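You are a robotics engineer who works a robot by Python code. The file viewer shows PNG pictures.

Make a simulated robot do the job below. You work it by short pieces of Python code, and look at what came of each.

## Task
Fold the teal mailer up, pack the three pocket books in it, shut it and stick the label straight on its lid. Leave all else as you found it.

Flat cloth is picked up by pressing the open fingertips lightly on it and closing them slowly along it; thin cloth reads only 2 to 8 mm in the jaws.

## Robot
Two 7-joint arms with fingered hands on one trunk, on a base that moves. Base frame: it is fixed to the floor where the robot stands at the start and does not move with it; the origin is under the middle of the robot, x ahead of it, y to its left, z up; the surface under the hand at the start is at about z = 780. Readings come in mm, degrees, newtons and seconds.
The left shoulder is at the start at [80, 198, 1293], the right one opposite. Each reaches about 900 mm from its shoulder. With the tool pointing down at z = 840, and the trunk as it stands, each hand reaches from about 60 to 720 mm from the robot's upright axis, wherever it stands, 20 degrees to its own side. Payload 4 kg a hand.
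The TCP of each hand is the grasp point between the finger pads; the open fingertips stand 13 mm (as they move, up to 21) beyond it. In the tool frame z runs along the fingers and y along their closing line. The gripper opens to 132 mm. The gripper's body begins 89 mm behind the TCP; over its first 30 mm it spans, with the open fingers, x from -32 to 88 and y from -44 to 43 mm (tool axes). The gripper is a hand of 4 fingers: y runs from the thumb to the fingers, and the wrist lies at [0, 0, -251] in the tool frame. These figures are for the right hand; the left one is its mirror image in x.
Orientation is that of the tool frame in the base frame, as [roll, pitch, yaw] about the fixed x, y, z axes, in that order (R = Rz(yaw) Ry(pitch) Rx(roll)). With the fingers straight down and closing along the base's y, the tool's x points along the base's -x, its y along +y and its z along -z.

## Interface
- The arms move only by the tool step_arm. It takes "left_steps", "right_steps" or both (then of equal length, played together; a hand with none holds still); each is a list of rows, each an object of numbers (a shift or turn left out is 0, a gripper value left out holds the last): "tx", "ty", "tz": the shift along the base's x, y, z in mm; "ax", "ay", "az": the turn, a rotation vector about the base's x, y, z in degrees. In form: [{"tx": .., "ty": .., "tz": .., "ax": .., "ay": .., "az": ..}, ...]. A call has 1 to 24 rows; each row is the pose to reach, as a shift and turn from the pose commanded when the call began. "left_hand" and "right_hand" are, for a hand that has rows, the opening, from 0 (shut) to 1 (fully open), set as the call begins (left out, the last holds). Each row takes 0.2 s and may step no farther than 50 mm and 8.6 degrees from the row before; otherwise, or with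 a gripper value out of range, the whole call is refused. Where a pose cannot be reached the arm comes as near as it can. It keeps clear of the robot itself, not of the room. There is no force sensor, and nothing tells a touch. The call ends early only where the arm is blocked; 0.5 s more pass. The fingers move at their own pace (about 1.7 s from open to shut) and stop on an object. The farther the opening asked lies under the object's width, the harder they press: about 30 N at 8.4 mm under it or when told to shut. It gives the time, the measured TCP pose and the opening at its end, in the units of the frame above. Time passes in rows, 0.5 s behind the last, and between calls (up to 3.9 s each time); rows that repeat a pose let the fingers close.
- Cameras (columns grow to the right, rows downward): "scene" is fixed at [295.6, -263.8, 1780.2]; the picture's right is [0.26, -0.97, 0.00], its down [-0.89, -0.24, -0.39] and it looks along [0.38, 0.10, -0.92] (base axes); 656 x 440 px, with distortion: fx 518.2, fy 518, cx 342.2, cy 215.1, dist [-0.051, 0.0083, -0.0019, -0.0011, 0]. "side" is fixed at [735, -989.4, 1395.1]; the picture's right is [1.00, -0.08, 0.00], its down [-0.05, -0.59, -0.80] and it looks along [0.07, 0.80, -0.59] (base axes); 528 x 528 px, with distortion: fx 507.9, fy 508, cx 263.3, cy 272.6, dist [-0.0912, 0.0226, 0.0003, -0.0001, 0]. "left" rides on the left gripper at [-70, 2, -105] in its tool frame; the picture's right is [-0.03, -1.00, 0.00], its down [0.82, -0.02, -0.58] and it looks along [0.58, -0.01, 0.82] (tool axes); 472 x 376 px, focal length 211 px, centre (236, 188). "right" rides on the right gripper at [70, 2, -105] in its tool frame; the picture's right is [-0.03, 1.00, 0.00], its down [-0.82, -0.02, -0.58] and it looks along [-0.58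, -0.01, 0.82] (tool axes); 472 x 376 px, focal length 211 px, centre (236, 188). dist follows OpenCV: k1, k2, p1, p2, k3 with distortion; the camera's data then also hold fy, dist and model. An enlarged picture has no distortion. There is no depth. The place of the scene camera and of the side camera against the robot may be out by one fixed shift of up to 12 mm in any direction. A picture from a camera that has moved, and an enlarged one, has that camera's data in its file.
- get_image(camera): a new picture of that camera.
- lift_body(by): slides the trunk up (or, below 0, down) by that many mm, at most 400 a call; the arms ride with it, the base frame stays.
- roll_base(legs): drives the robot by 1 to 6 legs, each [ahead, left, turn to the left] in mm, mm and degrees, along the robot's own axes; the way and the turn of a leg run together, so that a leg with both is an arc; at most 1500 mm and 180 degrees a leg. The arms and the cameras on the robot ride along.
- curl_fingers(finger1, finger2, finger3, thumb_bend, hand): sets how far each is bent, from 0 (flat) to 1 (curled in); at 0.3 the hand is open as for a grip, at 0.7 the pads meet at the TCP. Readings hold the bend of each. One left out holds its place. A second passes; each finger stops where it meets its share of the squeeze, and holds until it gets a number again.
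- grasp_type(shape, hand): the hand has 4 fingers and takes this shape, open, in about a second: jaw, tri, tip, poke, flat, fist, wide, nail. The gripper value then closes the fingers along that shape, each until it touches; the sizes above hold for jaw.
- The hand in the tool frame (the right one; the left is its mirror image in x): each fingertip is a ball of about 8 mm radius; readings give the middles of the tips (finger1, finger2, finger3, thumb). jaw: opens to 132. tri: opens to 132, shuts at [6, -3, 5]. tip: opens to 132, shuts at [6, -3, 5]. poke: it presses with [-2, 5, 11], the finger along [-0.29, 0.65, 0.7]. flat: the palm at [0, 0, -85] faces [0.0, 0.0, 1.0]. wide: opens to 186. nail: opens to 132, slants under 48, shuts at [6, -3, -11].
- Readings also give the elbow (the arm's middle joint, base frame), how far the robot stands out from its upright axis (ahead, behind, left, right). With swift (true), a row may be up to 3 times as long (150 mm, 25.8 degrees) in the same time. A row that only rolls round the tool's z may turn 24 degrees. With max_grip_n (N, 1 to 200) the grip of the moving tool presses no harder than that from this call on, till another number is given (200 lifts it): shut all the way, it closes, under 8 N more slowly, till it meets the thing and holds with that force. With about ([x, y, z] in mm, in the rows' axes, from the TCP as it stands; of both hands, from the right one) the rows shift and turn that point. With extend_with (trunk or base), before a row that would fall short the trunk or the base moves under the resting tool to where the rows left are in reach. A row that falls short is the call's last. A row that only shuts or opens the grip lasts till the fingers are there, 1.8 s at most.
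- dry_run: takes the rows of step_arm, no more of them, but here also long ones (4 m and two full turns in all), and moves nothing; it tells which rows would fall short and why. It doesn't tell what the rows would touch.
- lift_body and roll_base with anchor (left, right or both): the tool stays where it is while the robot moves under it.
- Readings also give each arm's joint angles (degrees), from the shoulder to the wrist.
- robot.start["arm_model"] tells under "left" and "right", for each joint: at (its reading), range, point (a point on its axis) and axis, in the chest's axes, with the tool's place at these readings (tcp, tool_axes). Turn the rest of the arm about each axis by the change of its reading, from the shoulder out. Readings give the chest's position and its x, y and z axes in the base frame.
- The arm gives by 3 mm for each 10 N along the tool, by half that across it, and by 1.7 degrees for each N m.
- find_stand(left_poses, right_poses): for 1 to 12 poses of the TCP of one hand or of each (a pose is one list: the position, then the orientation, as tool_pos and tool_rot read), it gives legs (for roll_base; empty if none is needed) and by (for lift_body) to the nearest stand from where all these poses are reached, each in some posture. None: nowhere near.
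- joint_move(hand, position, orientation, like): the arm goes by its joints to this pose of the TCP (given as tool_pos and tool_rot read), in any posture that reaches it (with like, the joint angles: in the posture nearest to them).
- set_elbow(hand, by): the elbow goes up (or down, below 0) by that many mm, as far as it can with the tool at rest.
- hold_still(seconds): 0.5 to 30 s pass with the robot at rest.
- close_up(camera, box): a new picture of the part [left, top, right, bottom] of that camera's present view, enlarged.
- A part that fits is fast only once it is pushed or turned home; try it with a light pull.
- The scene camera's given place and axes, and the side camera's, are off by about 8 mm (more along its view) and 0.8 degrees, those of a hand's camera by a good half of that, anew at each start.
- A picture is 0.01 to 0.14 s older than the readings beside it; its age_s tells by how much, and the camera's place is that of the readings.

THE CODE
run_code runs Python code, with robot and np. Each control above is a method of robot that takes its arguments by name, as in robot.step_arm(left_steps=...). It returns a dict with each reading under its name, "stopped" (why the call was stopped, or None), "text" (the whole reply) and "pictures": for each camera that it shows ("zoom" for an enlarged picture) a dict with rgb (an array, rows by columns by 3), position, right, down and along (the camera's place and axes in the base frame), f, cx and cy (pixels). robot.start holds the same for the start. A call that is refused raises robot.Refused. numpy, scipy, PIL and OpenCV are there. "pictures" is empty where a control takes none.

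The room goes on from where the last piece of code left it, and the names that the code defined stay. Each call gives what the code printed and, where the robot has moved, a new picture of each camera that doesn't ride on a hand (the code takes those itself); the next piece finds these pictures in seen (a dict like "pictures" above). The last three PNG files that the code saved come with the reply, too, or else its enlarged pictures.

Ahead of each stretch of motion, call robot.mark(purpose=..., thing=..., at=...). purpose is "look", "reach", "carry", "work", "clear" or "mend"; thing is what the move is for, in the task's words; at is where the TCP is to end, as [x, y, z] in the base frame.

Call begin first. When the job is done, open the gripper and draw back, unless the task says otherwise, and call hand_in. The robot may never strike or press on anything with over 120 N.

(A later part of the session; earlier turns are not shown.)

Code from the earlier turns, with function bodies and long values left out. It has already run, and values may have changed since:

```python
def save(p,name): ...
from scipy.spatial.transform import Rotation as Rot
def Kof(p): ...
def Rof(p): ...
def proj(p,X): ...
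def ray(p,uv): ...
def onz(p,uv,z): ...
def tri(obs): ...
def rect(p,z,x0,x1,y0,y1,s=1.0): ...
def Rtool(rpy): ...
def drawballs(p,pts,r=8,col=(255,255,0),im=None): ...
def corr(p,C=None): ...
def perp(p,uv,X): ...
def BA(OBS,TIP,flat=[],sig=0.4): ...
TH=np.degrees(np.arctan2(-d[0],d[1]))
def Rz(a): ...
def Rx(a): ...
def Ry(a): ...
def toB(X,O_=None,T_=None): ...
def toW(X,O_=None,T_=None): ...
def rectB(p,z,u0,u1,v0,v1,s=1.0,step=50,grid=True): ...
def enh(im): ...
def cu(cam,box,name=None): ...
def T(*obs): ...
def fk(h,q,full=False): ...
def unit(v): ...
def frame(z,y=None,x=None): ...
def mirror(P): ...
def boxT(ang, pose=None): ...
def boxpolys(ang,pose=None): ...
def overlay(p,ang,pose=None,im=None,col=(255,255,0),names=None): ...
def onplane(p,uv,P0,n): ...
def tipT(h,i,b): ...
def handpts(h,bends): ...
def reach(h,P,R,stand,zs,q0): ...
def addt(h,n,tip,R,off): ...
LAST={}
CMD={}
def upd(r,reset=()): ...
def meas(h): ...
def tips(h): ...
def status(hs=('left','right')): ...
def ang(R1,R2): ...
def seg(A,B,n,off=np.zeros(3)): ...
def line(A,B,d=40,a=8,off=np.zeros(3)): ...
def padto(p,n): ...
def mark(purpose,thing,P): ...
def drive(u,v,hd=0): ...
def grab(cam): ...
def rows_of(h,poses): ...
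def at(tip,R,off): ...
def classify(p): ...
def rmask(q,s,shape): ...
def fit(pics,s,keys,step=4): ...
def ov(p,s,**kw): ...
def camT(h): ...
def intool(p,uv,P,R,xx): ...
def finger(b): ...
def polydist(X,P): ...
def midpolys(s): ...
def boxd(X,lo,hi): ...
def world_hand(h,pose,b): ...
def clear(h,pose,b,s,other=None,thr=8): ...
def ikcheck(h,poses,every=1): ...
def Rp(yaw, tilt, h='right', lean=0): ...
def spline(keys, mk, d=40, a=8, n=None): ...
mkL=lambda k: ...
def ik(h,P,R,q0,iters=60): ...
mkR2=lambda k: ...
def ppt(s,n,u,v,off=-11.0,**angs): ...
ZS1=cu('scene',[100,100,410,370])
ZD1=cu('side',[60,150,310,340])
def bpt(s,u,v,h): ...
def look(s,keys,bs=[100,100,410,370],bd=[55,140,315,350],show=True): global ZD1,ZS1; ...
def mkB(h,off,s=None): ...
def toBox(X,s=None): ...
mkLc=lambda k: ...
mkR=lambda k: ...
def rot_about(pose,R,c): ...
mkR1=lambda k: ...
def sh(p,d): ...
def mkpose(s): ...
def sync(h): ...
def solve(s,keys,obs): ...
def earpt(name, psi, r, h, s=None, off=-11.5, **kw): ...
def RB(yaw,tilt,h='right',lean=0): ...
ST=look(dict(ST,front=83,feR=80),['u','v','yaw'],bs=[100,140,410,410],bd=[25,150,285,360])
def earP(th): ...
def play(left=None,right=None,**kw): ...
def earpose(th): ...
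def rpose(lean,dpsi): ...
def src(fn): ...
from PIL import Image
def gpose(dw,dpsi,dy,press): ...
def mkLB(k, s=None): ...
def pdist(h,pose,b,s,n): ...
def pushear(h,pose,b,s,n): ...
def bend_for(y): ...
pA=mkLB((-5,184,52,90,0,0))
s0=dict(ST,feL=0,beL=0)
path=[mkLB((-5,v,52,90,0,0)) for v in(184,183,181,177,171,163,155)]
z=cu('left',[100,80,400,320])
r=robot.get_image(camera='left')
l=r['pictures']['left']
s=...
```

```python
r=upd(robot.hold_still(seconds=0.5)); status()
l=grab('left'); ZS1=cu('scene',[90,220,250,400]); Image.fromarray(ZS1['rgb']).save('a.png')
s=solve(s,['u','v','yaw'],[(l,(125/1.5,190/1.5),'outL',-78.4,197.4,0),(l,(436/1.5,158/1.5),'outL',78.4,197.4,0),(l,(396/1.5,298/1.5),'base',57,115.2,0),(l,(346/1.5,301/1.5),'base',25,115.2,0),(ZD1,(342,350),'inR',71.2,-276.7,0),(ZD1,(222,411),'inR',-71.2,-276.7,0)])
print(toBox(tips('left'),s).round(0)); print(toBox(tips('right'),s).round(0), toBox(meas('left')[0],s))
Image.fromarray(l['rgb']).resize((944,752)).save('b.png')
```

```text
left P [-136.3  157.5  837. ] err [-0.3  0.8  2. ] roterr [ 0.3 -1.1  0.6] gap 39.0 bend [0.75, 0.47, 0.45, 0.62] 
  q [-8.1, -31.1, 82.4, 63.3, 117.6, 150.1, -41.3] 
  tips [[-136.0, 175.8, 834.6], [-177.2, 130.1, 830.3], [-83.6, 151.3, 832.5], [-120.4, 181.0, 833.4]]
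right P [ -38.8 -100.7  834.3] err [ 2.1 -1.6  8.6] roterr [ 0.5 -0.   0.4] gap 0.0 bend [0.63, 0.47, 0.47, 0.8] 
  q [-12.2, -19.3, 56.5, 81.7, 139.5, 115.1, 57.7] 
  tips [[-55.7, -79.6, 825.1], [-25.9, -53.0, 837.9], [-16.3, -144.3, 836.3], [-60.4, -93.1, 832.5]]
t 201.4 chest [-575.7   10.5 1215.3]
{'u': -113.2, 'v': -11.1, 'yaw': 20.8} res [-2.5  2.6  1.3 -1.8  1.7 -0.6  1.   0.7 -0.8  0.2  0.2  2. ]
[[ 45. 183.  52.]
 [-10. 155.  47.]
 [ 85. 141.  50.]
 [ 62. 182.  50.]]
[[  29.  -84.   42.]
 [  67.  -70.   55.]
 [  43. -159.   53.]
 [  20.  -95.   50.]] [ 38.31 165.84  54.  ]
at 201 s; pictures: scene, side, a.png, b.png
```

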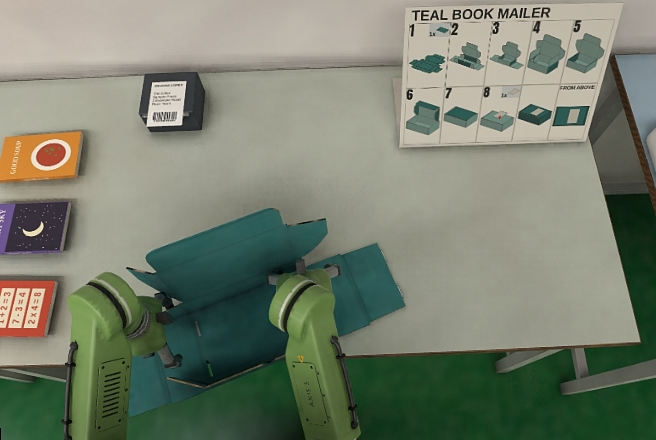

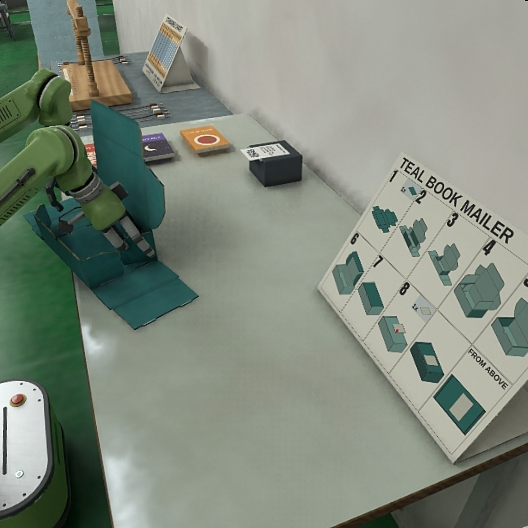

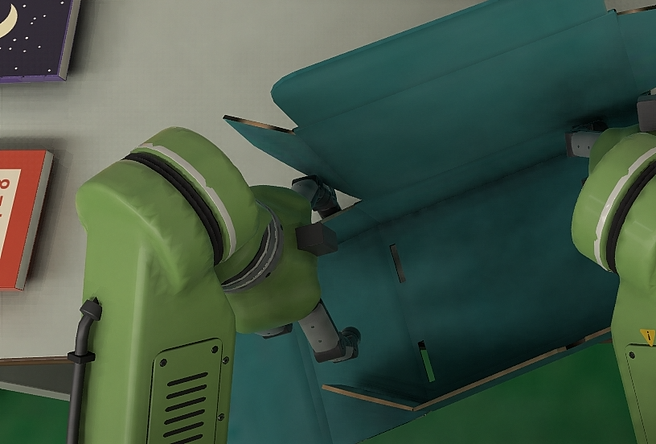

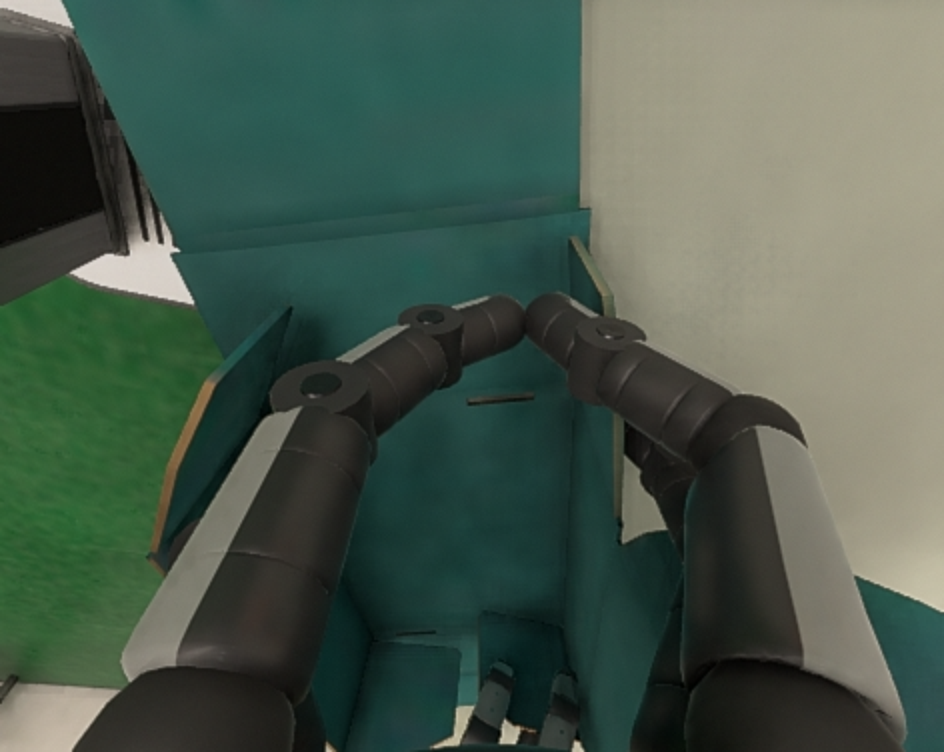

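```python
ST.update(u=-112.5,v=-10,yaw=20.6,front=86,back=92,lid=-3,beR=118,feL=30,beL=0)
oth=(meas('right'),[0.62,0.47,0.47,0.81])
for tilt in (0,15):
  s=dict(ST); print('tilt',tilt)
  for (u,v,h,bi,bo) in [(4,222,52,0,0),(4,200,50,0,0),(4,187,50,0,0),(4,187,50,.2,.27),(4,187,50,.35,.27),(4,187,50,.5,.27),(2,175,50,.5,.27),(0,160,50,.5,.27),(0,145,50,.5,.27),(0,130,50,.5,.27),(0,120,50,.5,.27),(0,110,50,.5,.27),(0,100,50,.5,.27)]:
    p=mkLB((u,v,h,90,0,0)); R=Rz(ST['yaw'])@Rx(-tilt)@Rp(90,0,'left',0); p=(p[0],R); b=[bo,bi,bi,bo]
    s=pushear('left',p,b,s,'feL'); s=pushear('left',p,b,s,'beL')
    tp=toBox(p[0]+np.array([tipT('left',i,b[i]) for i in range(4)])@R.T).round(0)
    print((u,v,h,bi),s['feL'],s['beL'],pdist('left',p,b,s,'feL')[1],pdist('left',p,b,s,'beL')[1],tp[2],tp[3],[c for c in clear('left',p,b,s,other=oth,thr=10) if c[0] not in('feL','beL')])
  ikcheck('left',[(bpt(ST,4,222,55),R),(bpt(ST,4,187,50),R),(bpt(ST,0,110,50),R)])
```

```text
tilt 0
(4, 222, 52, 0) 30 0 f1_1 f2_2 [107. 204.  65.] [107. 240.  65.] []
(4, 200, 50, 0) 30 0 f1_1 f2_1 [107. 182.  63.] [107. 218.  63.] []
(4, 187, 50, 0) 30 0 f1_1 f2_1 [107. 169.  63.] [107. 205.  63.] [('wL', 'f2_0', 0.6)]
(4, 187, 50, 0.2) 30 7 f1_1 f2_1 [ 88. 169.  51.] [ 81. 205.  47.] [('wL', 'f2_0', 6.1)]
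(4, 187, 50, 0.35) 35 21 f1_1 tip2 [ 70. 169.  45.] [ 81. 205.  47.] [('wL', 'f2_0', 9.2)]
(4, 187, 50, 0.5) 51 43 tip1 tip2 [ 45. 169.  45.] [ 81. 205.  47.] []
(2, 175, 50, 0.5) 59 54 tip1 tip2 [ 43. 157.  45.] [ 79. 193.  47.] [('wL', 'f2_0', 6.6)]
(0, 160, 50, 0.5) 74 72 tip1 tip2 [ 41. 142.  45.] [ 77. 178.  47.] [('wL', 'f2_0', 7.3)]
(0, 145, 50, 0.5) 100 102 f1_1 f2_1 [ 41. 127.  45.] [ 77. 163.  47.] [('wL', 'f2_0', 7.3)]
(0, 130, 50, 0.5) 130 144 f1_1 f2_1 [ 41. 112.  45.] [ 77. 148.  47.] [('lid', 'f2_0', 7.4), ('wL', 'f3_1', 2.8)]
(0, 120, 50, 0.5) 144 157 f1_1 f2_1 [ 41. 102.  45.] [ 77. 138.  47.] [('back', 'f3_1', 8.7), ('lid', 'f2_0', 7.3), ('wL', 'f3_1', -0.3)]
(0, 110, 50, 0.5) 167 175 tip0 f3_1 [41. 92. 45.] [ 77. 128.  47.] [('front', 'tip0', 1.6), ('back', 'f3_1', -0.9), ('lid', 'f2_0', 7.3), ('wL', 'f3_1', -2.9)]
(0, 100, 50, 0.5) 175 175 tip0 f3_1 [41. 82. 45.] [ 77. 118.  47.] [('front', 'tip0', -3.7), ('back', 'tip3', -8.6), ('lid', 'f3_1', -1.2), ('wL', 'f3_1', -3.9)]
  0 [ -2. -45.  85.  75. 114. 155. -44.] 0.0 0.0 elbow [-478.  207.  992.]
  1 [ -7. -41.  84.  71. 116. 152. -36.] 0.0 0.0 elbow [-465.  204.  991.]
  2 [-18. -31.  83.  61. 119. 149. -22.] 0.0 0.0 elbow [-431.  186.  997.]
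tilt 15
(4, 222, 52, 0) 30 0 f1_1 f2_2 [107. 208.  69.] [107. 243.  60.] []
(4, 200, 50, 0) 30 0 f1_1 f2_2 [107. 186.  67.] [107. 221.  58.] []
(4, 187, 50, 0) 30 0 f1_1 f2_1 [107. 173.  67.] [107. 208.  58.] []
(4, 187, 50, 0.2) 30 4 f1_1 f2_2 [ 88. 170.  56.] [ 81. 204.  42.] []
(4, 187, 50, 0.35) 34 21 tip1 tip2 [ 70. 168.  50.] [ 81. 204.  42.] []
(4, 187, 50, 0.5) 52 43 tip1 tip2 [ 45. 168.  50.] [ 81. 204.  42.] []
(2, 175, 50, 0.5) 60 55 tip1 tip2 [ 43. 156.  50.] [ 79. 192.  42.] []
(0, 160, 50, 0.5) 75 73 tip1 tip2 [ 41. 141.  50.] [ 77. 177.  42.] [('wL', 'f2_0', 7.7)]
(0, 145, 50, 0.5) 95 96 tip1 tip2 [ 41. 126.  50.] [ 77. 162.  42.] [('wL', 'f2_0', 7.4)]
(0, 130, 50, 0.5) 121 132 f1_1 f2_1 [ 41. 111.  50.] [ 77. 147.  42.] [('wL', 'f2_0', 7.4)]
(0, 120, 50, 0.5) 137 151 f1_1 f2_1 [ 41. 101.  50.] [ 77. 137.  42.] [('front', 'tip0', 9.3), ('back', 'tip3', 8.5), ('lid', 'f2_0', 7.9), ('wL', 'f3_1', 4.5)]
(0, 110, 50, 0.5) 175 175 tip0 tip3 [41. 91. 50.] [ 77. 127.  42.] [('front', 'tip0', 0.2), ('back', 'tip3', -1.5), ('lid', 'f2_0', 7.4), ('wL', 'f3_1', 1.4)]
(0, 100, 50, 0.5) 175 175 tip0 f3_2 [41. 81. 50.] [ 77. 117.  42.] [('front', 'tip0', -4.0), ('back', 'tip3', -8.4), ('lid', 'f3_1', 4.4), ('wL', 'f3_1', -0.9)]
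  0 [ 10. -45.  78.  84. 135. 149. -44.] 0.0 0.0 elbow [-494.  208.  976.]
  1 [  4. -42.  75.  83. 137. 146. -35.] 0.0 0.0 elbow [-486.  208.  970.]
  2 [ -9. -34.  72.  79. 139. 141. -19.] 0.0 0.0 elbow [-458.  201.  967.]
at 201 s; pictures: none, as the robot has not moved
```

```python
def mkLE(k): return (bpt(ST,*k[:3]),Rz(ST['yaw'])@Rx(-k[4])@Rp(k[3],0,'left',0))
c=toBox(CMD['left'][0]); y0=90+(ST['yaw']-12.1); print(c,ang(mkLE((*c,y0,0))[1],CMD['left'][1]))
rows=[(36,c[1]+36,54,y0-2,3),(30,222,57,y0-4,6),(20,231,58,y0-6,9),(11,233,58,91,11),(6,231,57,90,13),(4,226,55,90,14),(4,218,53,90,15),(4,206,50,90,15),(4,195,48,90,15),(4,189,47,90,15)]
path=[mkLE(k) for k in rows]
mark('mend','teal mailer: set the fingers outside both left ears again',path[-1][0])
play(left=path,left_hand=1.0); status()
s=look(dict(ST),['u','v','yaw','back','lid'],bs=[80,130,410,420],bd=[20,140,300,360])
l=grab('left'); Image.fromarray(np.hstack([l['rgb'],ov(l,s)])).resize((1416,564)).save('c.png')
print(toBox(tips('left'),s).round(0))
```

```text
[ 36.68 164.31  52.  ] 1.5486914001464276e-14
left hand would fall short: row 3, 4, 5, 6, 7 (row 3: the arm would meet the robot's body; short by 4.0 mm and 1.0 degrees; another posture of the arm reaches the last pose; with extend_with the robot looks for a place from which the rows are in reach)
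left fingertips at the last pose, as now bent (base frame): [[325.0, 116.0, 823.0], [307.0, 57.0, 829.0], [383.0, 116.0, 829.0], [338.0, 127.0, 821.0]]
Traceback (most recent call last):
  File "code95", line 7, in <module>
    play(left=path,left_hand=1.0); status()
    ~~~~^^^^^^^^^^^^^^^^^^^^^^^^^
  File "code73", line 9, in play
    return _play(**out,**kw)
  File "code55", line 17, in play
    if not force and not dry: raise RuntimeError('not in reach, nothing moved')
                              ^^^^^^^^^^^^^^^^^^^^^^^^^^^^^^^^^^^^^^^^^^^^^^^^^
RuntimeError: not in reach, nothing moved
at 201 s; pictures: scene, side
```

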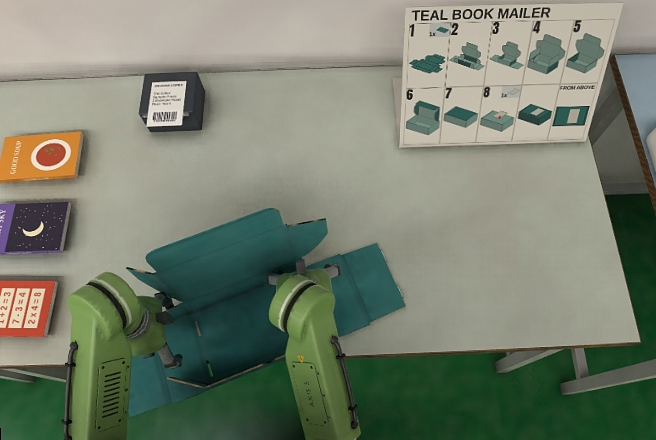

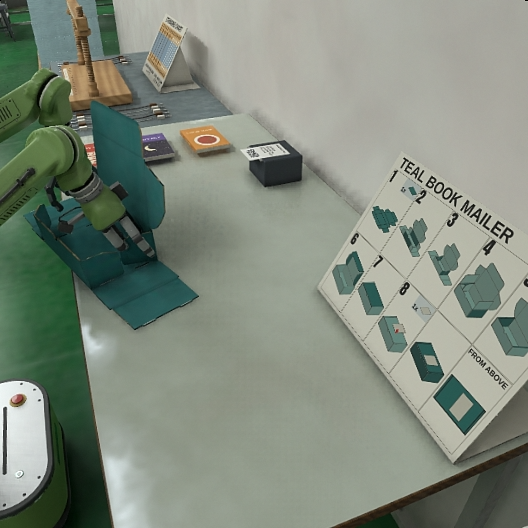

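```python
def dr(h,path,show=True):
    ps=[CMD[h]]+list(path); out=[]
    for a,b in zip(ps,ps[1:]): out+=line(a,b,45,8)
    idx=np.unique(np.linspace(0,len(out)-1,min(len(out),24)).round().astype(int))
    t=robot.dry_run(**{h+'_steps':rows_of(h,[out[i] for i in idx])})['text'].split('\n')[0]
    if show: print(len(out),t)
    return t
for tl in(0,6,10):
    rows=[(36,c[1]+36,54,y0-2,0),(30,222,57,y0-4,0),(11,228,58,91,tl/2),(4,218,53,90,tl),(4,189,47,90,tl),(0,120,47,90,tl)]
    print(tl,end=' '); dr('left',[mkLE(k) for k in rows])
pre=[mkLE((36,230,70,y0,0)),mkLE((30,300,90,50,0))]
for k in[(0,370,10,0,10),(15,370,10,0,10),(0,330,90,0,10),(0,280,130,0,10),(0,200,130,0,10),(0,140,90,0,15),(0,118,40,0,0)]:
    p=mkLE(k); print(k,p[0].round(0),end=' '); dr('left',pre+[p]); ikcheck('left',[p])
```

```text
0 7 every row is in reach
6 7 every row is in reach
10 7 every row is in reach
(0, 370, 10, 0, 10) [-243.  336.  793.] 16 left hand would fall short: row 6, 7, 8, 9, 10, 11, 12, 13, 14, 15, 16 (row 6: the arm would meet the robot's body; short by 5.0 mm and 3.0 degrees; another posture of the arm reaches the last pose; with extend_with the robot looks for a place from which the rows are in reach)
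  0 [ 35. -46.  76.  80. 131. 146.  20.] 0.0 0.0 elbow [-502.  204.  971.]
(15, 370, 10, 0, 10) [-229.  342.  793.] 16 left hand would fall short: row 6, 7, 8, 9, 10, 11, 12, 13, 14, 15, 16 (row 6: the arm would meet the robot's body; short by 5.0 mm and 3.0 degrees; another posture of the arm reaches the last pose; with extend_with the robot looks for a place from which the rows are in reach)
  0 [ 35. -43.  77.  76. 132. 146.  21.] 0.0 0.0 elbow [-490.  212.  973.]
(0, 330, 90, 0, 10) [-229.  299.  873.] 16 left hand would fall short: row 6, 7, 8, 9, 10, 11, 12, 13, 14, 15, 16 (row 6: the arm would meet the robot's body; short by 5.0 mm and 3.0 degrees; the last pose is in reach with the trunk moved by 100.0 mm; with extend_with the robot looks for a place from which the rows are in reach)
  0 [ 28. -55.  95.  78. 117. 164.  14.] 0.0 0.0 elbow [-499.  206. 1013.]
(0, 280, 130, 0, 10) [-211.  252.  913.] 16 left hand would fall short: row 6, 7, 8, 9, 10, 11, 12, 13, 14, 15, 16 (row 6: the arm would meet the robot's body; short by 5.0 mm and 3.0 degrees; the last pose is in reach with the trunk moved by 100.0 mm; with extend_with the robot looks for a place from which the rows are in reach)
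  0 [ 17. -57.  95.  85. 117. 164.  25.] 11.0 3.6 elbow [-505.  205. 1014.]
(0, 200, 130, 0, 10) [-183.  177.  913.] 16 left hand would fall short: row 6, 7, 8, 9, 10, 11, 12, 13, 14, 15, 16 (row 6: the arm would meet the robot's body; short by 5.0 mm and 3.0 degrees; the last pose is in reach with the trunk moved by 50.0 mm; with extend_with the robot looks for a place from which the rows are in reach)
  0 [  2. -50.  95.  78. 117. 164.  40.] 6.2 1.9 elbow [-480.  208. 1014.]
(0, 140, 90, 0, 15) [-162.  121.  873.] 16 left hand would fall short: row 6, 7, 8, 9, 10, 11 (row 6: the arm would meet the robot's body; short by 5.0 mm and 3.0 degrees; another posture of the arm reaches the last pose; with extend_with the robot looks for a place from which the rows are in reach)
  0 [ -5. -40.  82.  78. 132. 152.  59.] 0.0 0.0 elbow [-463.  205.  987.]
(0, 118, 40, 0, 0) [-154.  100.  823.] 16 left hand would fall short: row 6, 7, 8, 9, 10 (row 6: the arm would meet the robot's body; short by 5.0 mm and 3.0 degrees; another posture of the arm reaches the last pose; with extend_with the robot looks for a place from which the rows are in reach)
  0 [-17. -32.  82.  63. 121. 147.  69.] 0.0 0.0 elbow [-436.  189.  992.]
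at 201 s; pictures: scene, side
```

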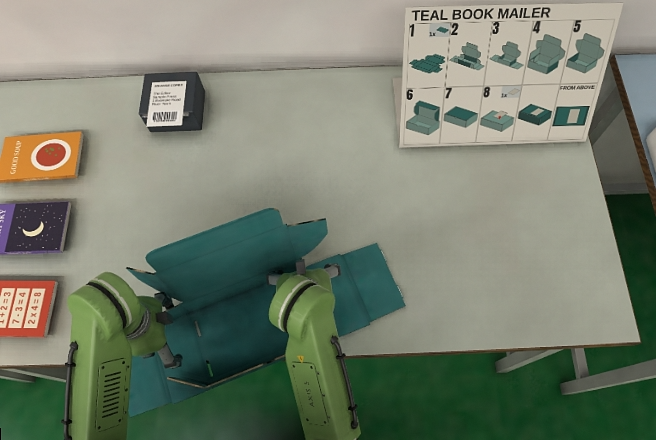

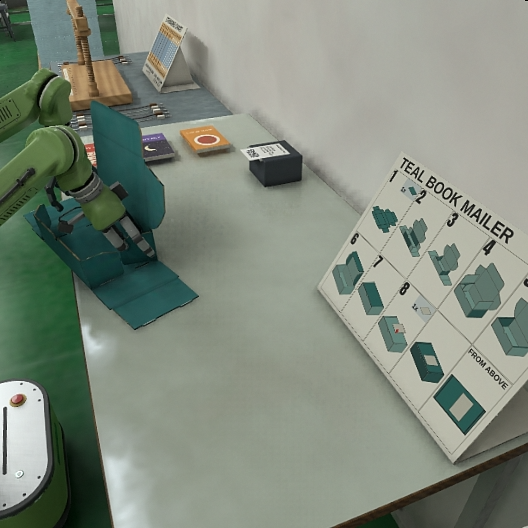

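```python
rows=[(36,c[1]+36,54,y0-2,0),(32,220,56,y0-4,1),(24,228,57,y0-6,3),(14,228,57,91,5),(7,224,56,90,7),(4,218,54,90,9)]
path=[mkLE(k) for k in rows]
mark('mend','teal mailer: set the fingers outside both left ears again',path[-1][0])
play(left=path,left_hand=1.0); status()
s=look(dict(ST),['u','v','yaw','back','lid'],bs=[80,130,410,420],bd=[20,140,300,360])
l=grab('left'); Image.fromarray(np.hstack([l['rgb'],ov(l,s)])).resize((1416,564)).save('c.png')
print(toBox(tips('left'),s).round(0))
```

```text
left P [-185.1  194.3  836.5] err [ 0.4 -1.1 -0.5] roterr [ 0.4 -0.2 -0.1] gap 184.9 bend [0.01, 0.04, 0.04, 0.0] 
  q [4.5, -44.8, 80.3, 81.0, 127.1, 150.3, -42.0] 
  tips [[-287.8, 177.5, 846.4], [-274.4, 144.1, 850.5], [-84.6, 214.9, 851.4], [-97.5, 249.3, 847.9]]
right P [ -38.4 -100.5  834.2] err [ 2.5 -1.4  8.5] roterr [0.6 0.1 0.4] gap 0.0 bend [0.63, 0.47, 0.47, 0.8] 
  q [-12.3, -19.3, 56.5, 81.8, 139.5, 115.1, 57.9] 
  tips [[-55.4, -79.4, 825.1], [-25.5, -52.8, 838.0], [-15.9, -144.1, 836.0], [-60.0, -92.9, 832.5]]
t 203.0 chest [-576.1    9.  1215.7]
{'u': -108.46, 'v': -5.03, 'yaw': 19.24, 'front': 86, 'beR': 118, 'feR': 90, 'back': 93.09, 'lid': -1.28, 'feL': 30, 'beL': 0}
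[[-109.  231.   63.]
 [-108.  196.   68.]
 [  95.  200.   68.]
 [  94.  237.   65.]]
at 203 s; pictures: scene, side, a.png, b.png, c.png
```

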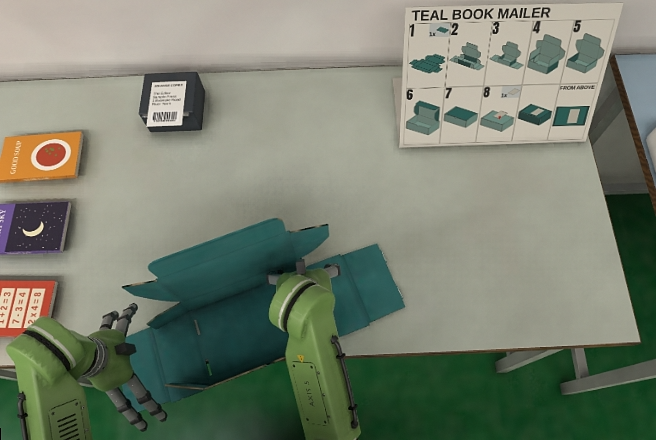

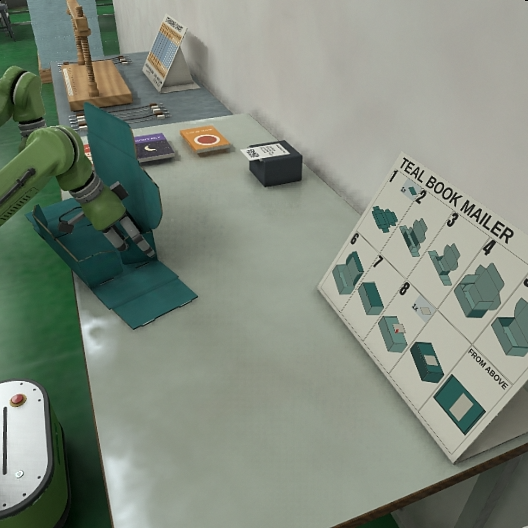

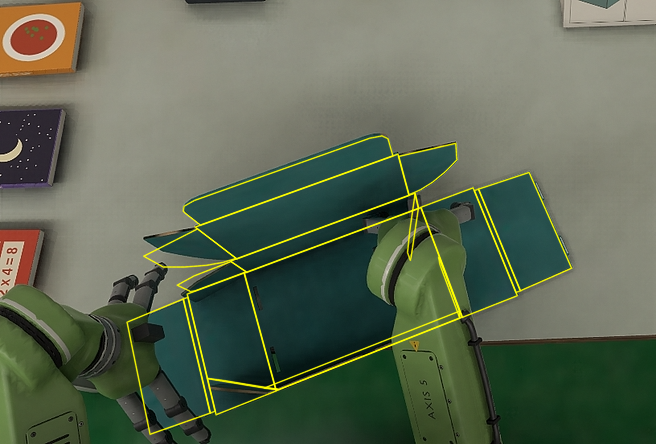

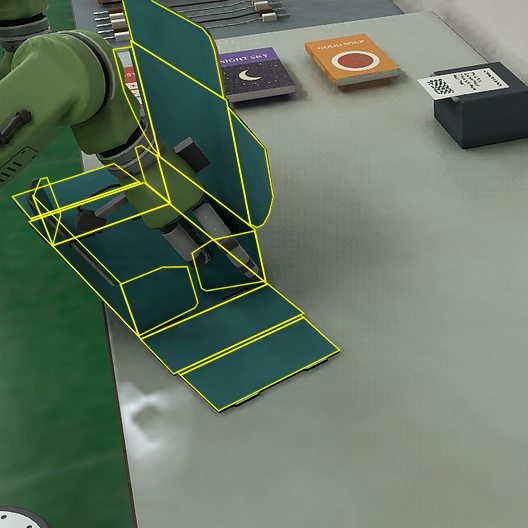

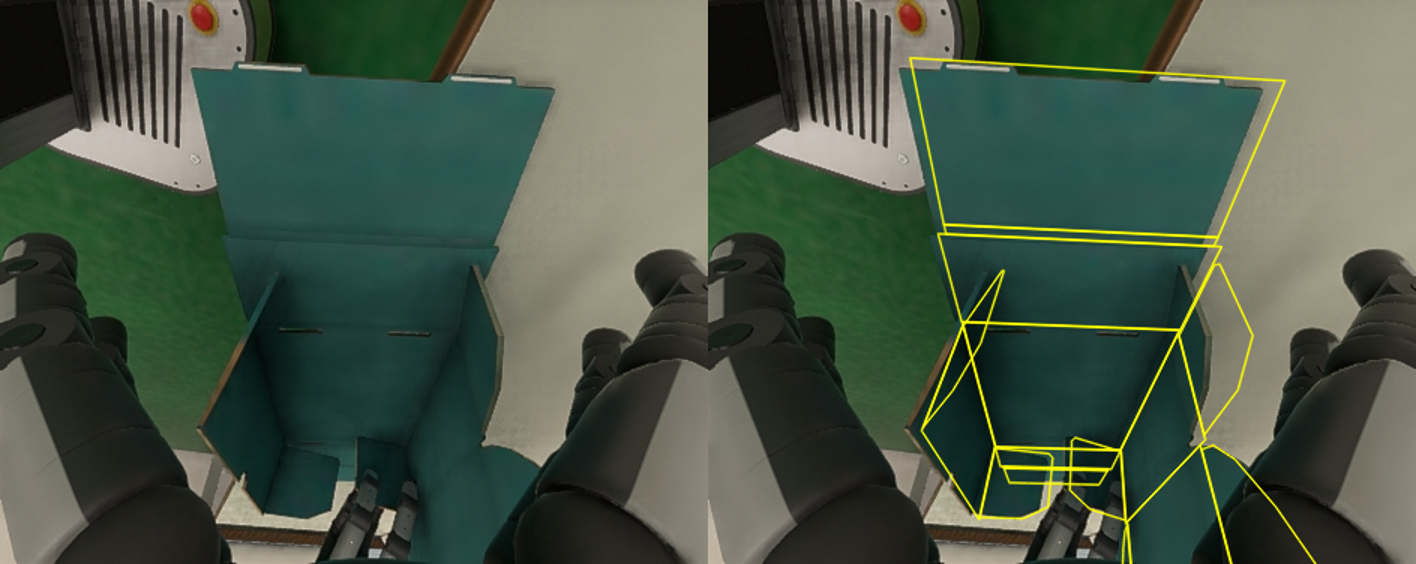

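```python
def ikc(h,poses,dz=0,du=0,dv=0,q=None):
    q=np.array(LAST[h+'_joint angles']) if q is None else q; c=toB(LAST['chest position'])+[du,dv,dz]; Rc=Rz(TH).T@np.array(LAST['chest axes']).T
    for i,(P,R) in enumerate(poses):
        q,ep,er=ik(h,Rc.T@(P-c),Rc.T@R,q,80); print(' ',P.round(0),q.round(0),round(ep,1),round(er,1),'elbow',(Rc@fk(h,q,True)[2][3]+c).round(0))
FP=[mkLE(k) for k in[(4,218,54,90,9),(0,120,47,90,10),(0,230,70,80,0),(0,320,60,40,5),(0,370,10,0,10),(0,330,90,0,10),(0,280,130,0,10),(0,200,130,0,10),(0,140,90,0,15),(0,118,40,0,0)]]
for dz in(70,110):
    print(dz); ikc('left',FP,dz); ikc('right',[CMD['right']],dz)
r=robot.find_stand(left_poses=[list(map(float,toW(p[0])))+list(map(float,Rot.from_matrix(Rz(TH)@p[1]).as_euler('xyz',degrees=True))) for p in FP],right_poses=[list(map(float,LAST['right_tool_pos']))+list(map(float,LAST['right_tool_rot']))]); print(r['text'])
```

```text
70
  [-185.  195.  837.] [  5. -37.  61.  86. 137. 137. -34.] 0.0 0.0 elbow [-497.  206. 1014.]
  [-155.  102.  830.] [-11. -26.  52.  84. 139. 134. -15.] 0.0 0.0 elbow [-462.  200. 1001.]
  [-193.  205.  853.] [ -0. -43.  74.  78. 125. 141. -24.] 0.0 0.0 elbow [-493.  206. 1037.]
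  [-225.  290.  843.] [ 21. -44.  68.  86. 131. 141.  -4.] 0.0 0.0 elbow [-512.  200. 1026.]
  [-243.  336.  793.] [ 36. -34.  51.  88. 138. 137.  26.] 0.0 0.0 elbow [-505.  200.  997.]
  [-229.  299.  873.] [ 28. -47.  76.  83. 131. 147.  27.] 0.0 0.0 elbow [-507.  201. 1042.]
  [-211.  252.  913.] [ 18. -50.  83.  83. 125. 155.  32.] 0.0 0.0 elbow [-502.  205. 1058.]
  [-183.  177.  913.] [  2. -45.  81.  81. 128. 150.  51.] 0.0 0.0 elbow [-486.  207. 1053.]
  [-162.  121.  873.] [ -4. -34.  63.  85. 141. 139.  67.] 0.0 0.0 elbow [-475.  205. 1018.]
  [-154.  100.  823.] [-17. -29.  69.  64. 132. 132.  80.] 0.0 0.0 elbow [-445.  190. 1034.]
  [-41. -99. 826.] [-13.   1.   9. 105. 142. 109.  62.] 0.0 0.0 elbow [-433. -174.  959.]
110
  [-185.  195.  837.] [  5. -27.  41.  95. 139. 135. -32.] 0.0 0.0 elbow [-499.  206. 1022.]
  [-155.  102.  830.] [-11. -11.  22. 100. 140. 133. -15.] 0.0 0.0 elbow [-463.  200. 1003.]
  [-193.  205.  853.] [ -0. -38.  63.  81. 130. 134. -19.] 0.0 0.0 elbow [-497.  206. 1056.]
  [-225.  290.  843.] [ 21. -37.  53.  90. 134. 136.  -0.] 0.0 0.0 elbow [-515.  199. 1041.]
  [-243.  336.  793.] [ 36. -21.  25.  99. 140. 134.  28.] 0.0 0.0 elbow [-506.  200. 1004.]
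  [-229.  299.  873.] [ 28. -42.  64.  86. 136. 141.  32.] 0.0 0.0 elbow [-510.  199. 1059.]
  [-211.  252.  913.] [ 18. -46.  74.  85. 133. 146.  39.] 0.0 0.0 elbow [-508.  203. 1077.]
  [-183.  177.  913.] [  2. -42.  72.  83. 135. 142.  57.] 0.0 0.0 elbow [-493.  207. 1073.]
  [-162.  121.  873.] [ -4. -23.  41.  96. 142. 137.  68.] 0.0 0.0 elbow [-477.  205. 1023.]
  [-154.  100.  823.] [-17. -22.  52.  72. 134. 128.  82.] 0.0 0.0 elbow [-446.  191. 1044.]
  [-41. -99. 826.] [-13.  -3.  14.  96. 147.  98.  67.] 0.0 0.0 elbow [-443. -176. 1000.]
legs: []
by: 100.0
at 203 s; pictures: scene, side
```

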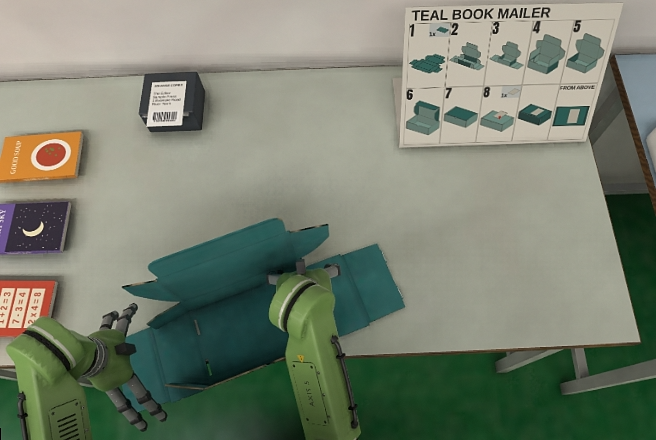

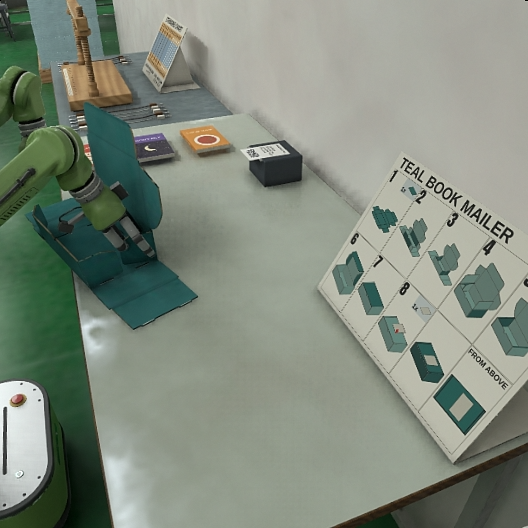

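```python
keepR=CMD['right']; keepL=CMD['left']
mark('reach','teal mailer: left ears and side flap',CMD['left'][0])
r=upd(robot.lift_body(by=100,anchor='both')); print(r['text'].split('time_s')[0])
CMD['left']=sync('left'); CMD['right']=sync('right'); status()
print('right cmd moved',(CMD['right'][0]-keepR[0]).round(1),'left',(CMD['left'][0]-keepL[0]).round(1))
s=look(dict(ST),['u','v','yaw','back','lid'],bs=[80,130,410,420],bd=[20,140,300,360])
l=grab('left'); Image.fromarray(l['rgb']).resize((944,752)).save('c.png')
```

```text
left P [-185.   195.6  835.4] err [-0.1  0.8  0.6] roterr [ 0.3  0.1 -0.2] gap 184.9 bend [0.01, 0.04, 0.04, 0.0] 
  q [4.6, -43.3, 73.5, 81.1, 135.5, 139.2, -34.3] 
  tips [[-287.7, 178.7, 845.5], [-274.3, 145.4, 849.6], [-84.5, 216.1, 850.1], [-97.4, 250.5, 846.6]]
right P [ -38.3 -100.5  833.9] err [ 0.2  0.1 -0.6] roterr [ 0.8 -0.1  0.3] gap 0.0 bend [0.63, 0.47, 0.47, 0.8] 
  q [-12.2, -22.6, 57.8, 76.1, 145.0, 104.2, 63.6] 
  tips [[-55.3, -79.3, 824.9], [-25.4, -52.7, 837.7], [-15.8, -144.0, 835.7], [-59.9, -92.8, 832.2]]
t 206.0 chest [-576.     9.3 1254.9]
right cmd moved [ 2.4 -1.4  8.8] left [ 0.5 -0.7 -2.2]
{'u': -108.47, 'v': -4.54, 'yaw': 19.33, 'front': 86, 'beR': 118, 'feR': 90, 'back': 93.2, 'lid': -1.46, 'feL': 30, 'beL': 0}
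at 206 s; pictures: scene, side, a.png, b.png, c.png
```

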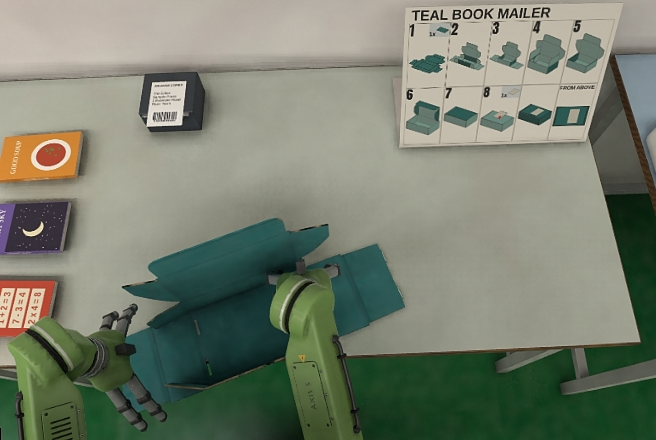

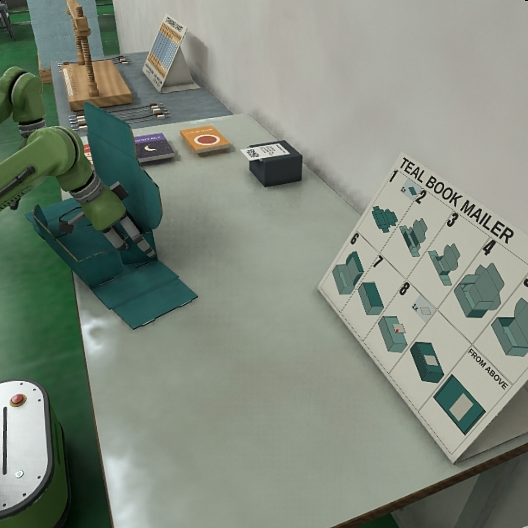

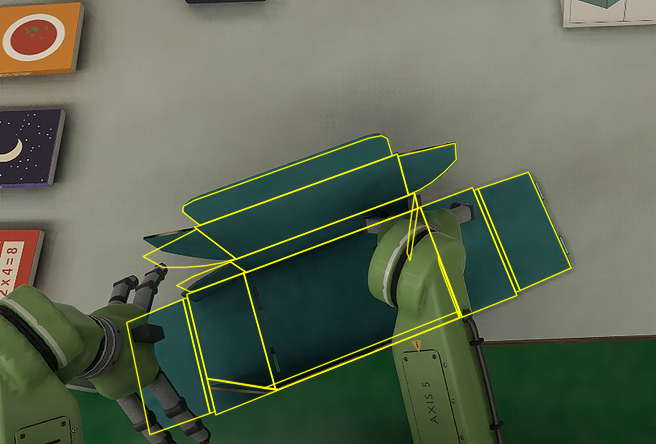

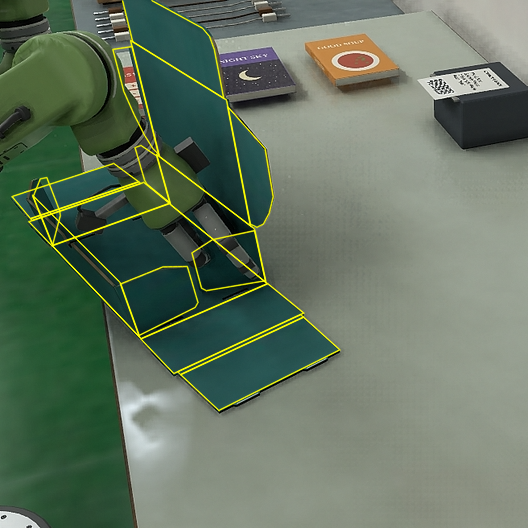

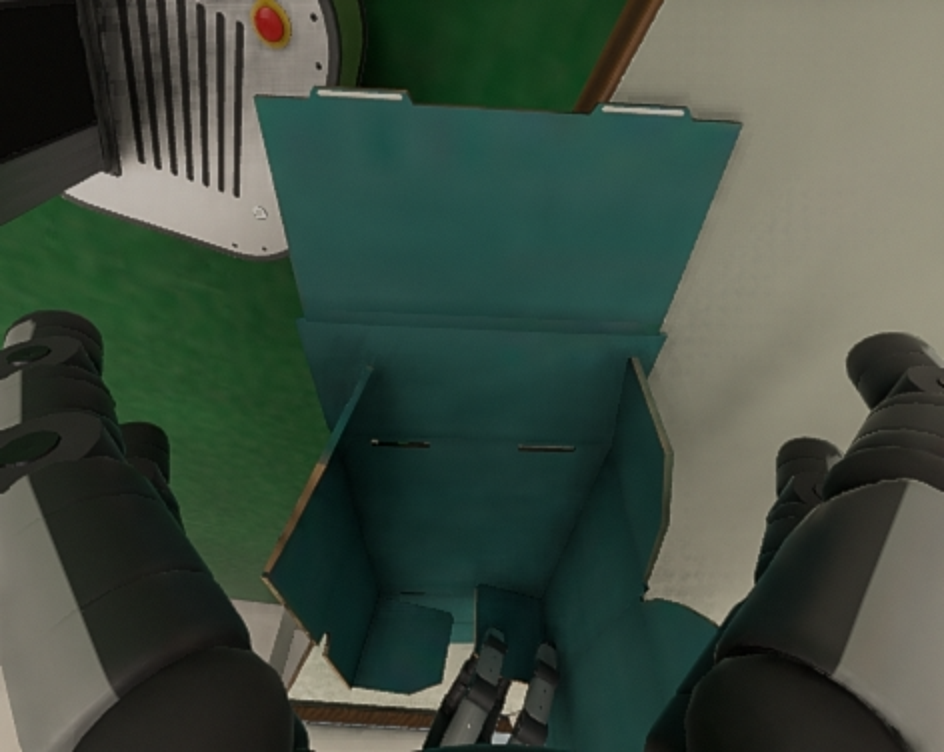

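```python
obs=[(l,(256/2,96/2),'inL',-71.2,276.7,0),(l,(741/2,123/2),'inL',71.2,276.7,0),(l,(298/2,319/2),'outL',-78.4,197.4,0),(l,(666/2,336/2),'outL',78.4,197.4,0),(l,(574/2,448/2),'base',57,115.2,0),(l,(371/2,442/2),'base',-57,115.2,0)]
s=solve(s,['u','v','yaw'],obs+[(ZD1,(342,350),'inR',71.2,-276.7,0),(ZD1,(222,411),'inR',-71.2,-276.7,0)])
s=solve(s,['front','feL','back','beL'],[(l,(266/2,576/2),'feL',-150,118.6,-1.5),(l,(320/2,464/2),'feL',-147,165.3,-1.5),(l,(370/2,368/2),'feL',-134.3,190.5,-1.5),(l,(646/2,596/2),'beL',150,118.6,-1.5),(l,(668/2,455/2),'beL',147,165.3,-1.5),(l,(633/2,359/2),'beL',134.3,190.5,-1.5)])
Image.fromarray(ov(l,s)).resize((944,752)).save('a.png'); print(toBox(tips('left'),s).round(0))
```

```text
{'u': -108.8, 'v': -8.3, 'yaw': 19.8} res [-1.5  0.8  0.8 -0.6 -1.   1.3  1.5 -0.2  1.7  1.3  0.5  1.2 -0.5  0.2 -0.7  0.6]
{'front': 98.5, 'feL': 20.3, 'back': 102.0, 'beL': 11.4} res [ 23.3  -0.7   6.9  23.8  -9.6  36.4 -10.4  -7.8 -16.1  31.    4.   43.2]
[[-105.  237.   63.]
 [-104.  201.   67.]
 [  99.  203.   67.]
 [  98.  240.   64.]]
at 206 s; pictures: a.png
```

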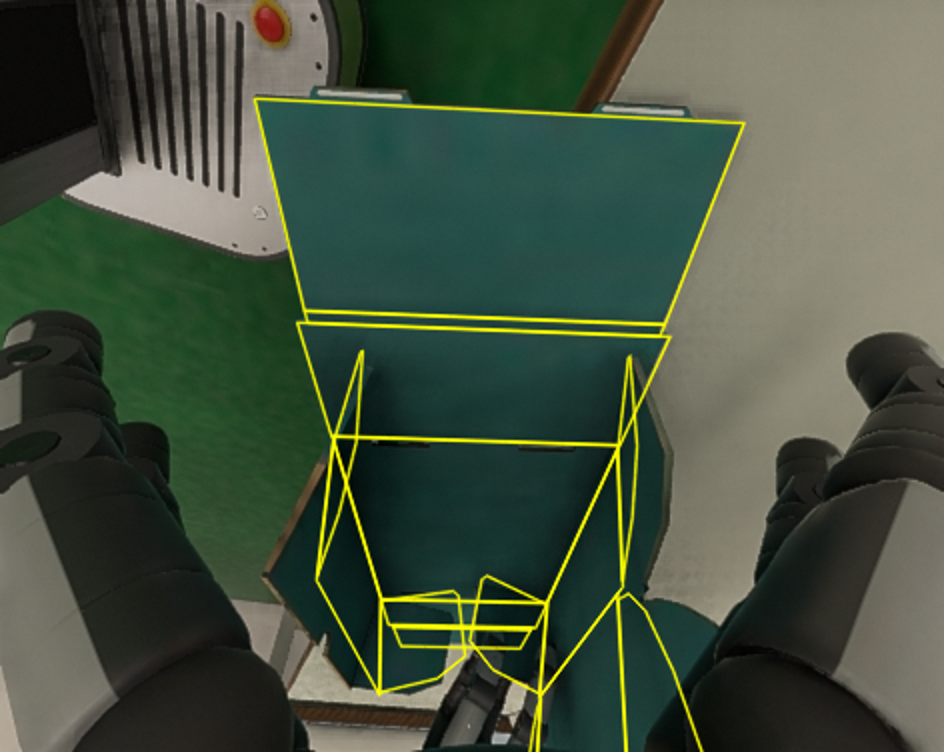

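```python
s=solve(dict(s,front=84,back=93,feL=25,beL=5),['front','feL','back','beL'],[(l,(266/2,576/2),'feL',-150,118.6,-1.5),(l,(320/2,464/2),'feL',-134.3,190.5,-1.5),(l,(370/2,368/2),'feL',-85,190.5,-1.5),(l,(646/2,596/2),'beL',150,118.6,-1.5),(l,(668/2,455/2),'beL',134.3,190.5,-1.5),(l,(633/2,359/2),'beL',85,190.5,-1.5)])
Image.fromarray(ov(l,s)).resize((944,752)).save('a.png')
ST.update(s); ST['wL']=-10
for u in(-3,0,3):
  t=dict(ST)
  for (v,h,bi,bo) in [(200,50,0,0),(186,47,0,0),(186,47,.2,.27),(186,47,.35,.27),(186,47,.5,.27)]:
    p=mkLE((u,v,h,90,12)); b=[bo,bi,bi,bo]; d0=(pdist('left',p,b,t,'feL')[0].round(1),pdist('left',p,b,t,'beL')[0].round(1))
    t=pushear('left',p,b,t,'feL'); t=pushear('left',p,b,t,'beL'); print(u,v,bi,d0,t['feL'],t['beL'],[c for c in clear('left',p,b,t,thr=8) if c[0] not in('feL','beL')])
```

```text
{'front': 82.4, 'feL': 26.6, 'back': 93.9, 'beL': 11.3} res [-0.8 -1.7  0.9 -0.1 -0.9 -0.6  1.7 -6.  -1.1 -1.   1.4 -0.4]
-3 200 0 (np.float64(27.6), np.float64(22.5)) 26.6 11.3 []
-3 186 0 (np.float64(17.7), np.float64(15.1)) 26.6 11.3 []
-3 186 0.2 (np.float64(6.1), np.float64(0.7)) 26.6 11.3 []
-3 186 0.35 (np.float64(-3.3), np.float64(-9.4)) 30.6 27.3 []
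-3 186 0.5 (np.float64(-10.7), np.float64(-8.6)) 49.6 48.3 []
0 200 0 (np.float64(25.6), np.float64(24.5)) 26.6 11.3 []
0 186 0 (np.float64(15.8), np.float64(17.0)) 26.6 11.3 []
0 186 0.2 (np.float64(3.6), np.float64(3.2)) 26.6 11.3 []
0 186 0.35 (np.float64(-6.0), np.float64(-9.6)) 33.6 24.3 []
0 186 0.5 (np.float64(-9.9), np.float64(-8.3)) 51.6 46.3 []
3 200 0 (np.float64(23.6), np.float64(26.7)) 26.6 11.3 []
3 186 0 (np.float64(14.1), np.float64(19.0)) 26.6 11.3 []
3 186 0.2 (np.float64(1.2), np.float64(5.9)) 26.6 11.3 []
3 186 0.35 (np.float64(-8.6), np.float64(-7.4)) 35.6 20.3 []
3 186 0.5 (np.float64(-10.0), np.float64(-8.6)) 53.6 43.3 []
at 206 s; pictures: a.png
```

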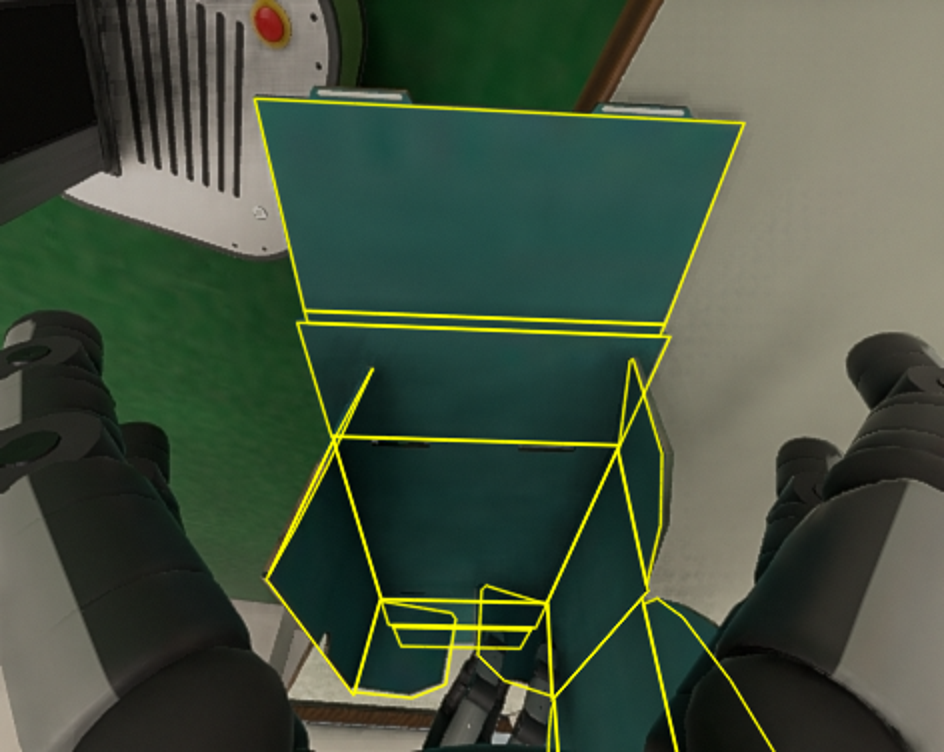

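```python
pA=mkLE((1,184,46,90,12))
pR=sh(CMD['right'],(0,0,-7))
mark('work','teal mailer: turn the two left ears in',mkLE((0,122,48,90,12))[0])
play(left=seg(CMD['left'],pA,3),right=seg(CMD['right'],pR,3)); status()
r=upd(robot.curl_fingers(hand='left',finger1=0.27,thumb=0.27,finger2=0.5,finger3=0.5)); print(r['text'].split('time_s')[0]); status()
l=grab('left'); Image.fromarray(l['rgb']).resize((944,752)).save('c.png')
```

```text
left P [-170.8  165.6  829.3] err [-0.6  0.5  0.3] roterr [ 0.6  0.3 -0.2] gap 184.9 bend [0.01, 0.04, 0.04, 0.0] 
  q [1.0, -39.0, 69.6, 80.7, 139.5, 137.0, -29.4] 
  tips [[-273.9, 150.9, 839.0], [-261.1, 117.6, 844.7], [-70.1, 185.1, 844.2], [-82.5, 219.6, 839.1]]
right P [-36.4 -98.6 834.4] err [2.1 1.9 6.9] roterr [ 1.3 -0.3  0.3] gap 0.0 bend [0.62, 0.47, 0.47, 0.8] 
  q [-11.8, -22.6, 57.5, 76.5, 145.9, 103.8, 63.6] 
  tips [[-53.3, -77.4, 825.5], [-22.5, -52.3, 838.9], [-13.9, -142.2, 835.9], [-58.0, -91.0, 832.7]]
t 207.1 chest [-575.9    9.3 1255. ]
Traceback (most recent call last):
  File "code102", line 6, in <module>
    r=upd(robot.curl_fingers(hand='left',finger1=0.27,thumb=0.27,finger2=0.5,finger3=0.5)); print(r['text'].split('time_s')[0]); status()
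          ~~~~~~~~~~~~~~~~~~^^^^^^^^^^^^^^^^^^^^^^^^^^^^^^^^^^^^^^^^^^^^^^^^^^^^^^^^^^^^^
Refused: name a hand and at least one of finger1, finger2, finger3, thumb_bend, and nothing else
at 207 s; pictures: scene, side
```

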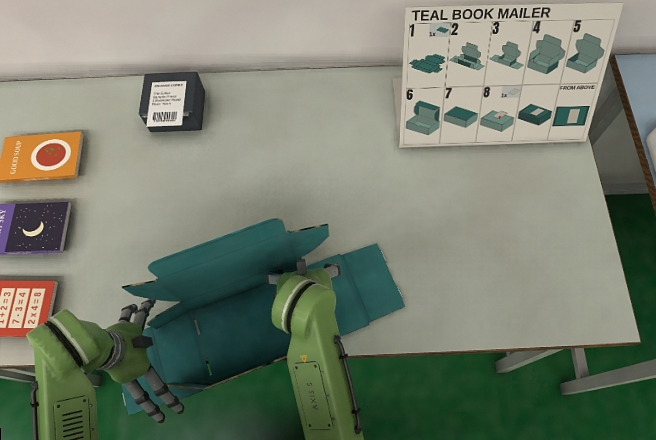

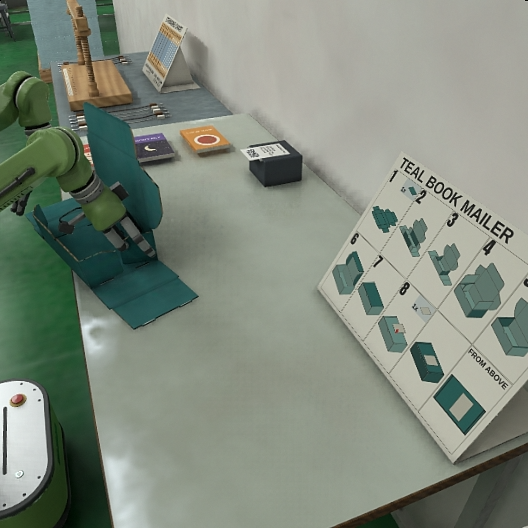

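```python
r=upd(robot.curl_fingers(hand='left',finger1=0.27,thumb_bend=0.27,finger2=0.5,finger3=0.5)); print(r['text'].split('time_s')[0]); status()
l=grab('left'); Image.fromarray(l['rgb']).resize((944,752)).save('c.png')
```

```text
left P [-170.7  166.1  829.6] err [-0.5  0.9  0.6] roterr [ 0.6  0.2 -0.2] gap 139.7 bend [0.27, 0.38, 0.41, 0.29] 
  q [1.1, -39.0, 69.6, 80.8, 139.6, 136.9, -29.4] 
  tips [[-250.3, 155.5, 821.9], [-220.4, 128.1, 825.3], [-111.9, 165.7, 823.0], [-103.0, 208.7, 822.1]]
right P [-36.4 -98.6 834.4] err [2.1 1.9 6.9] roterr [ 1.3 -0.3  0.3] gap 0.0 bend [0.62, 0.47, 0.47, 0.8] 
  q [-11.8, -22.6, 57.5, 76.4, 146.0, 103.8, 63.5] 
  tips [[-53.3, -77.4, 825.5], [-22.5, -52.3, 838.9], [-13.9, -142.2, 835.9], [-58.0, -91.0, 832.7]]
t 208.3 chest [-575.8    9.3 1254.9]
at 209 s; pictures: scene, side, c.png
```

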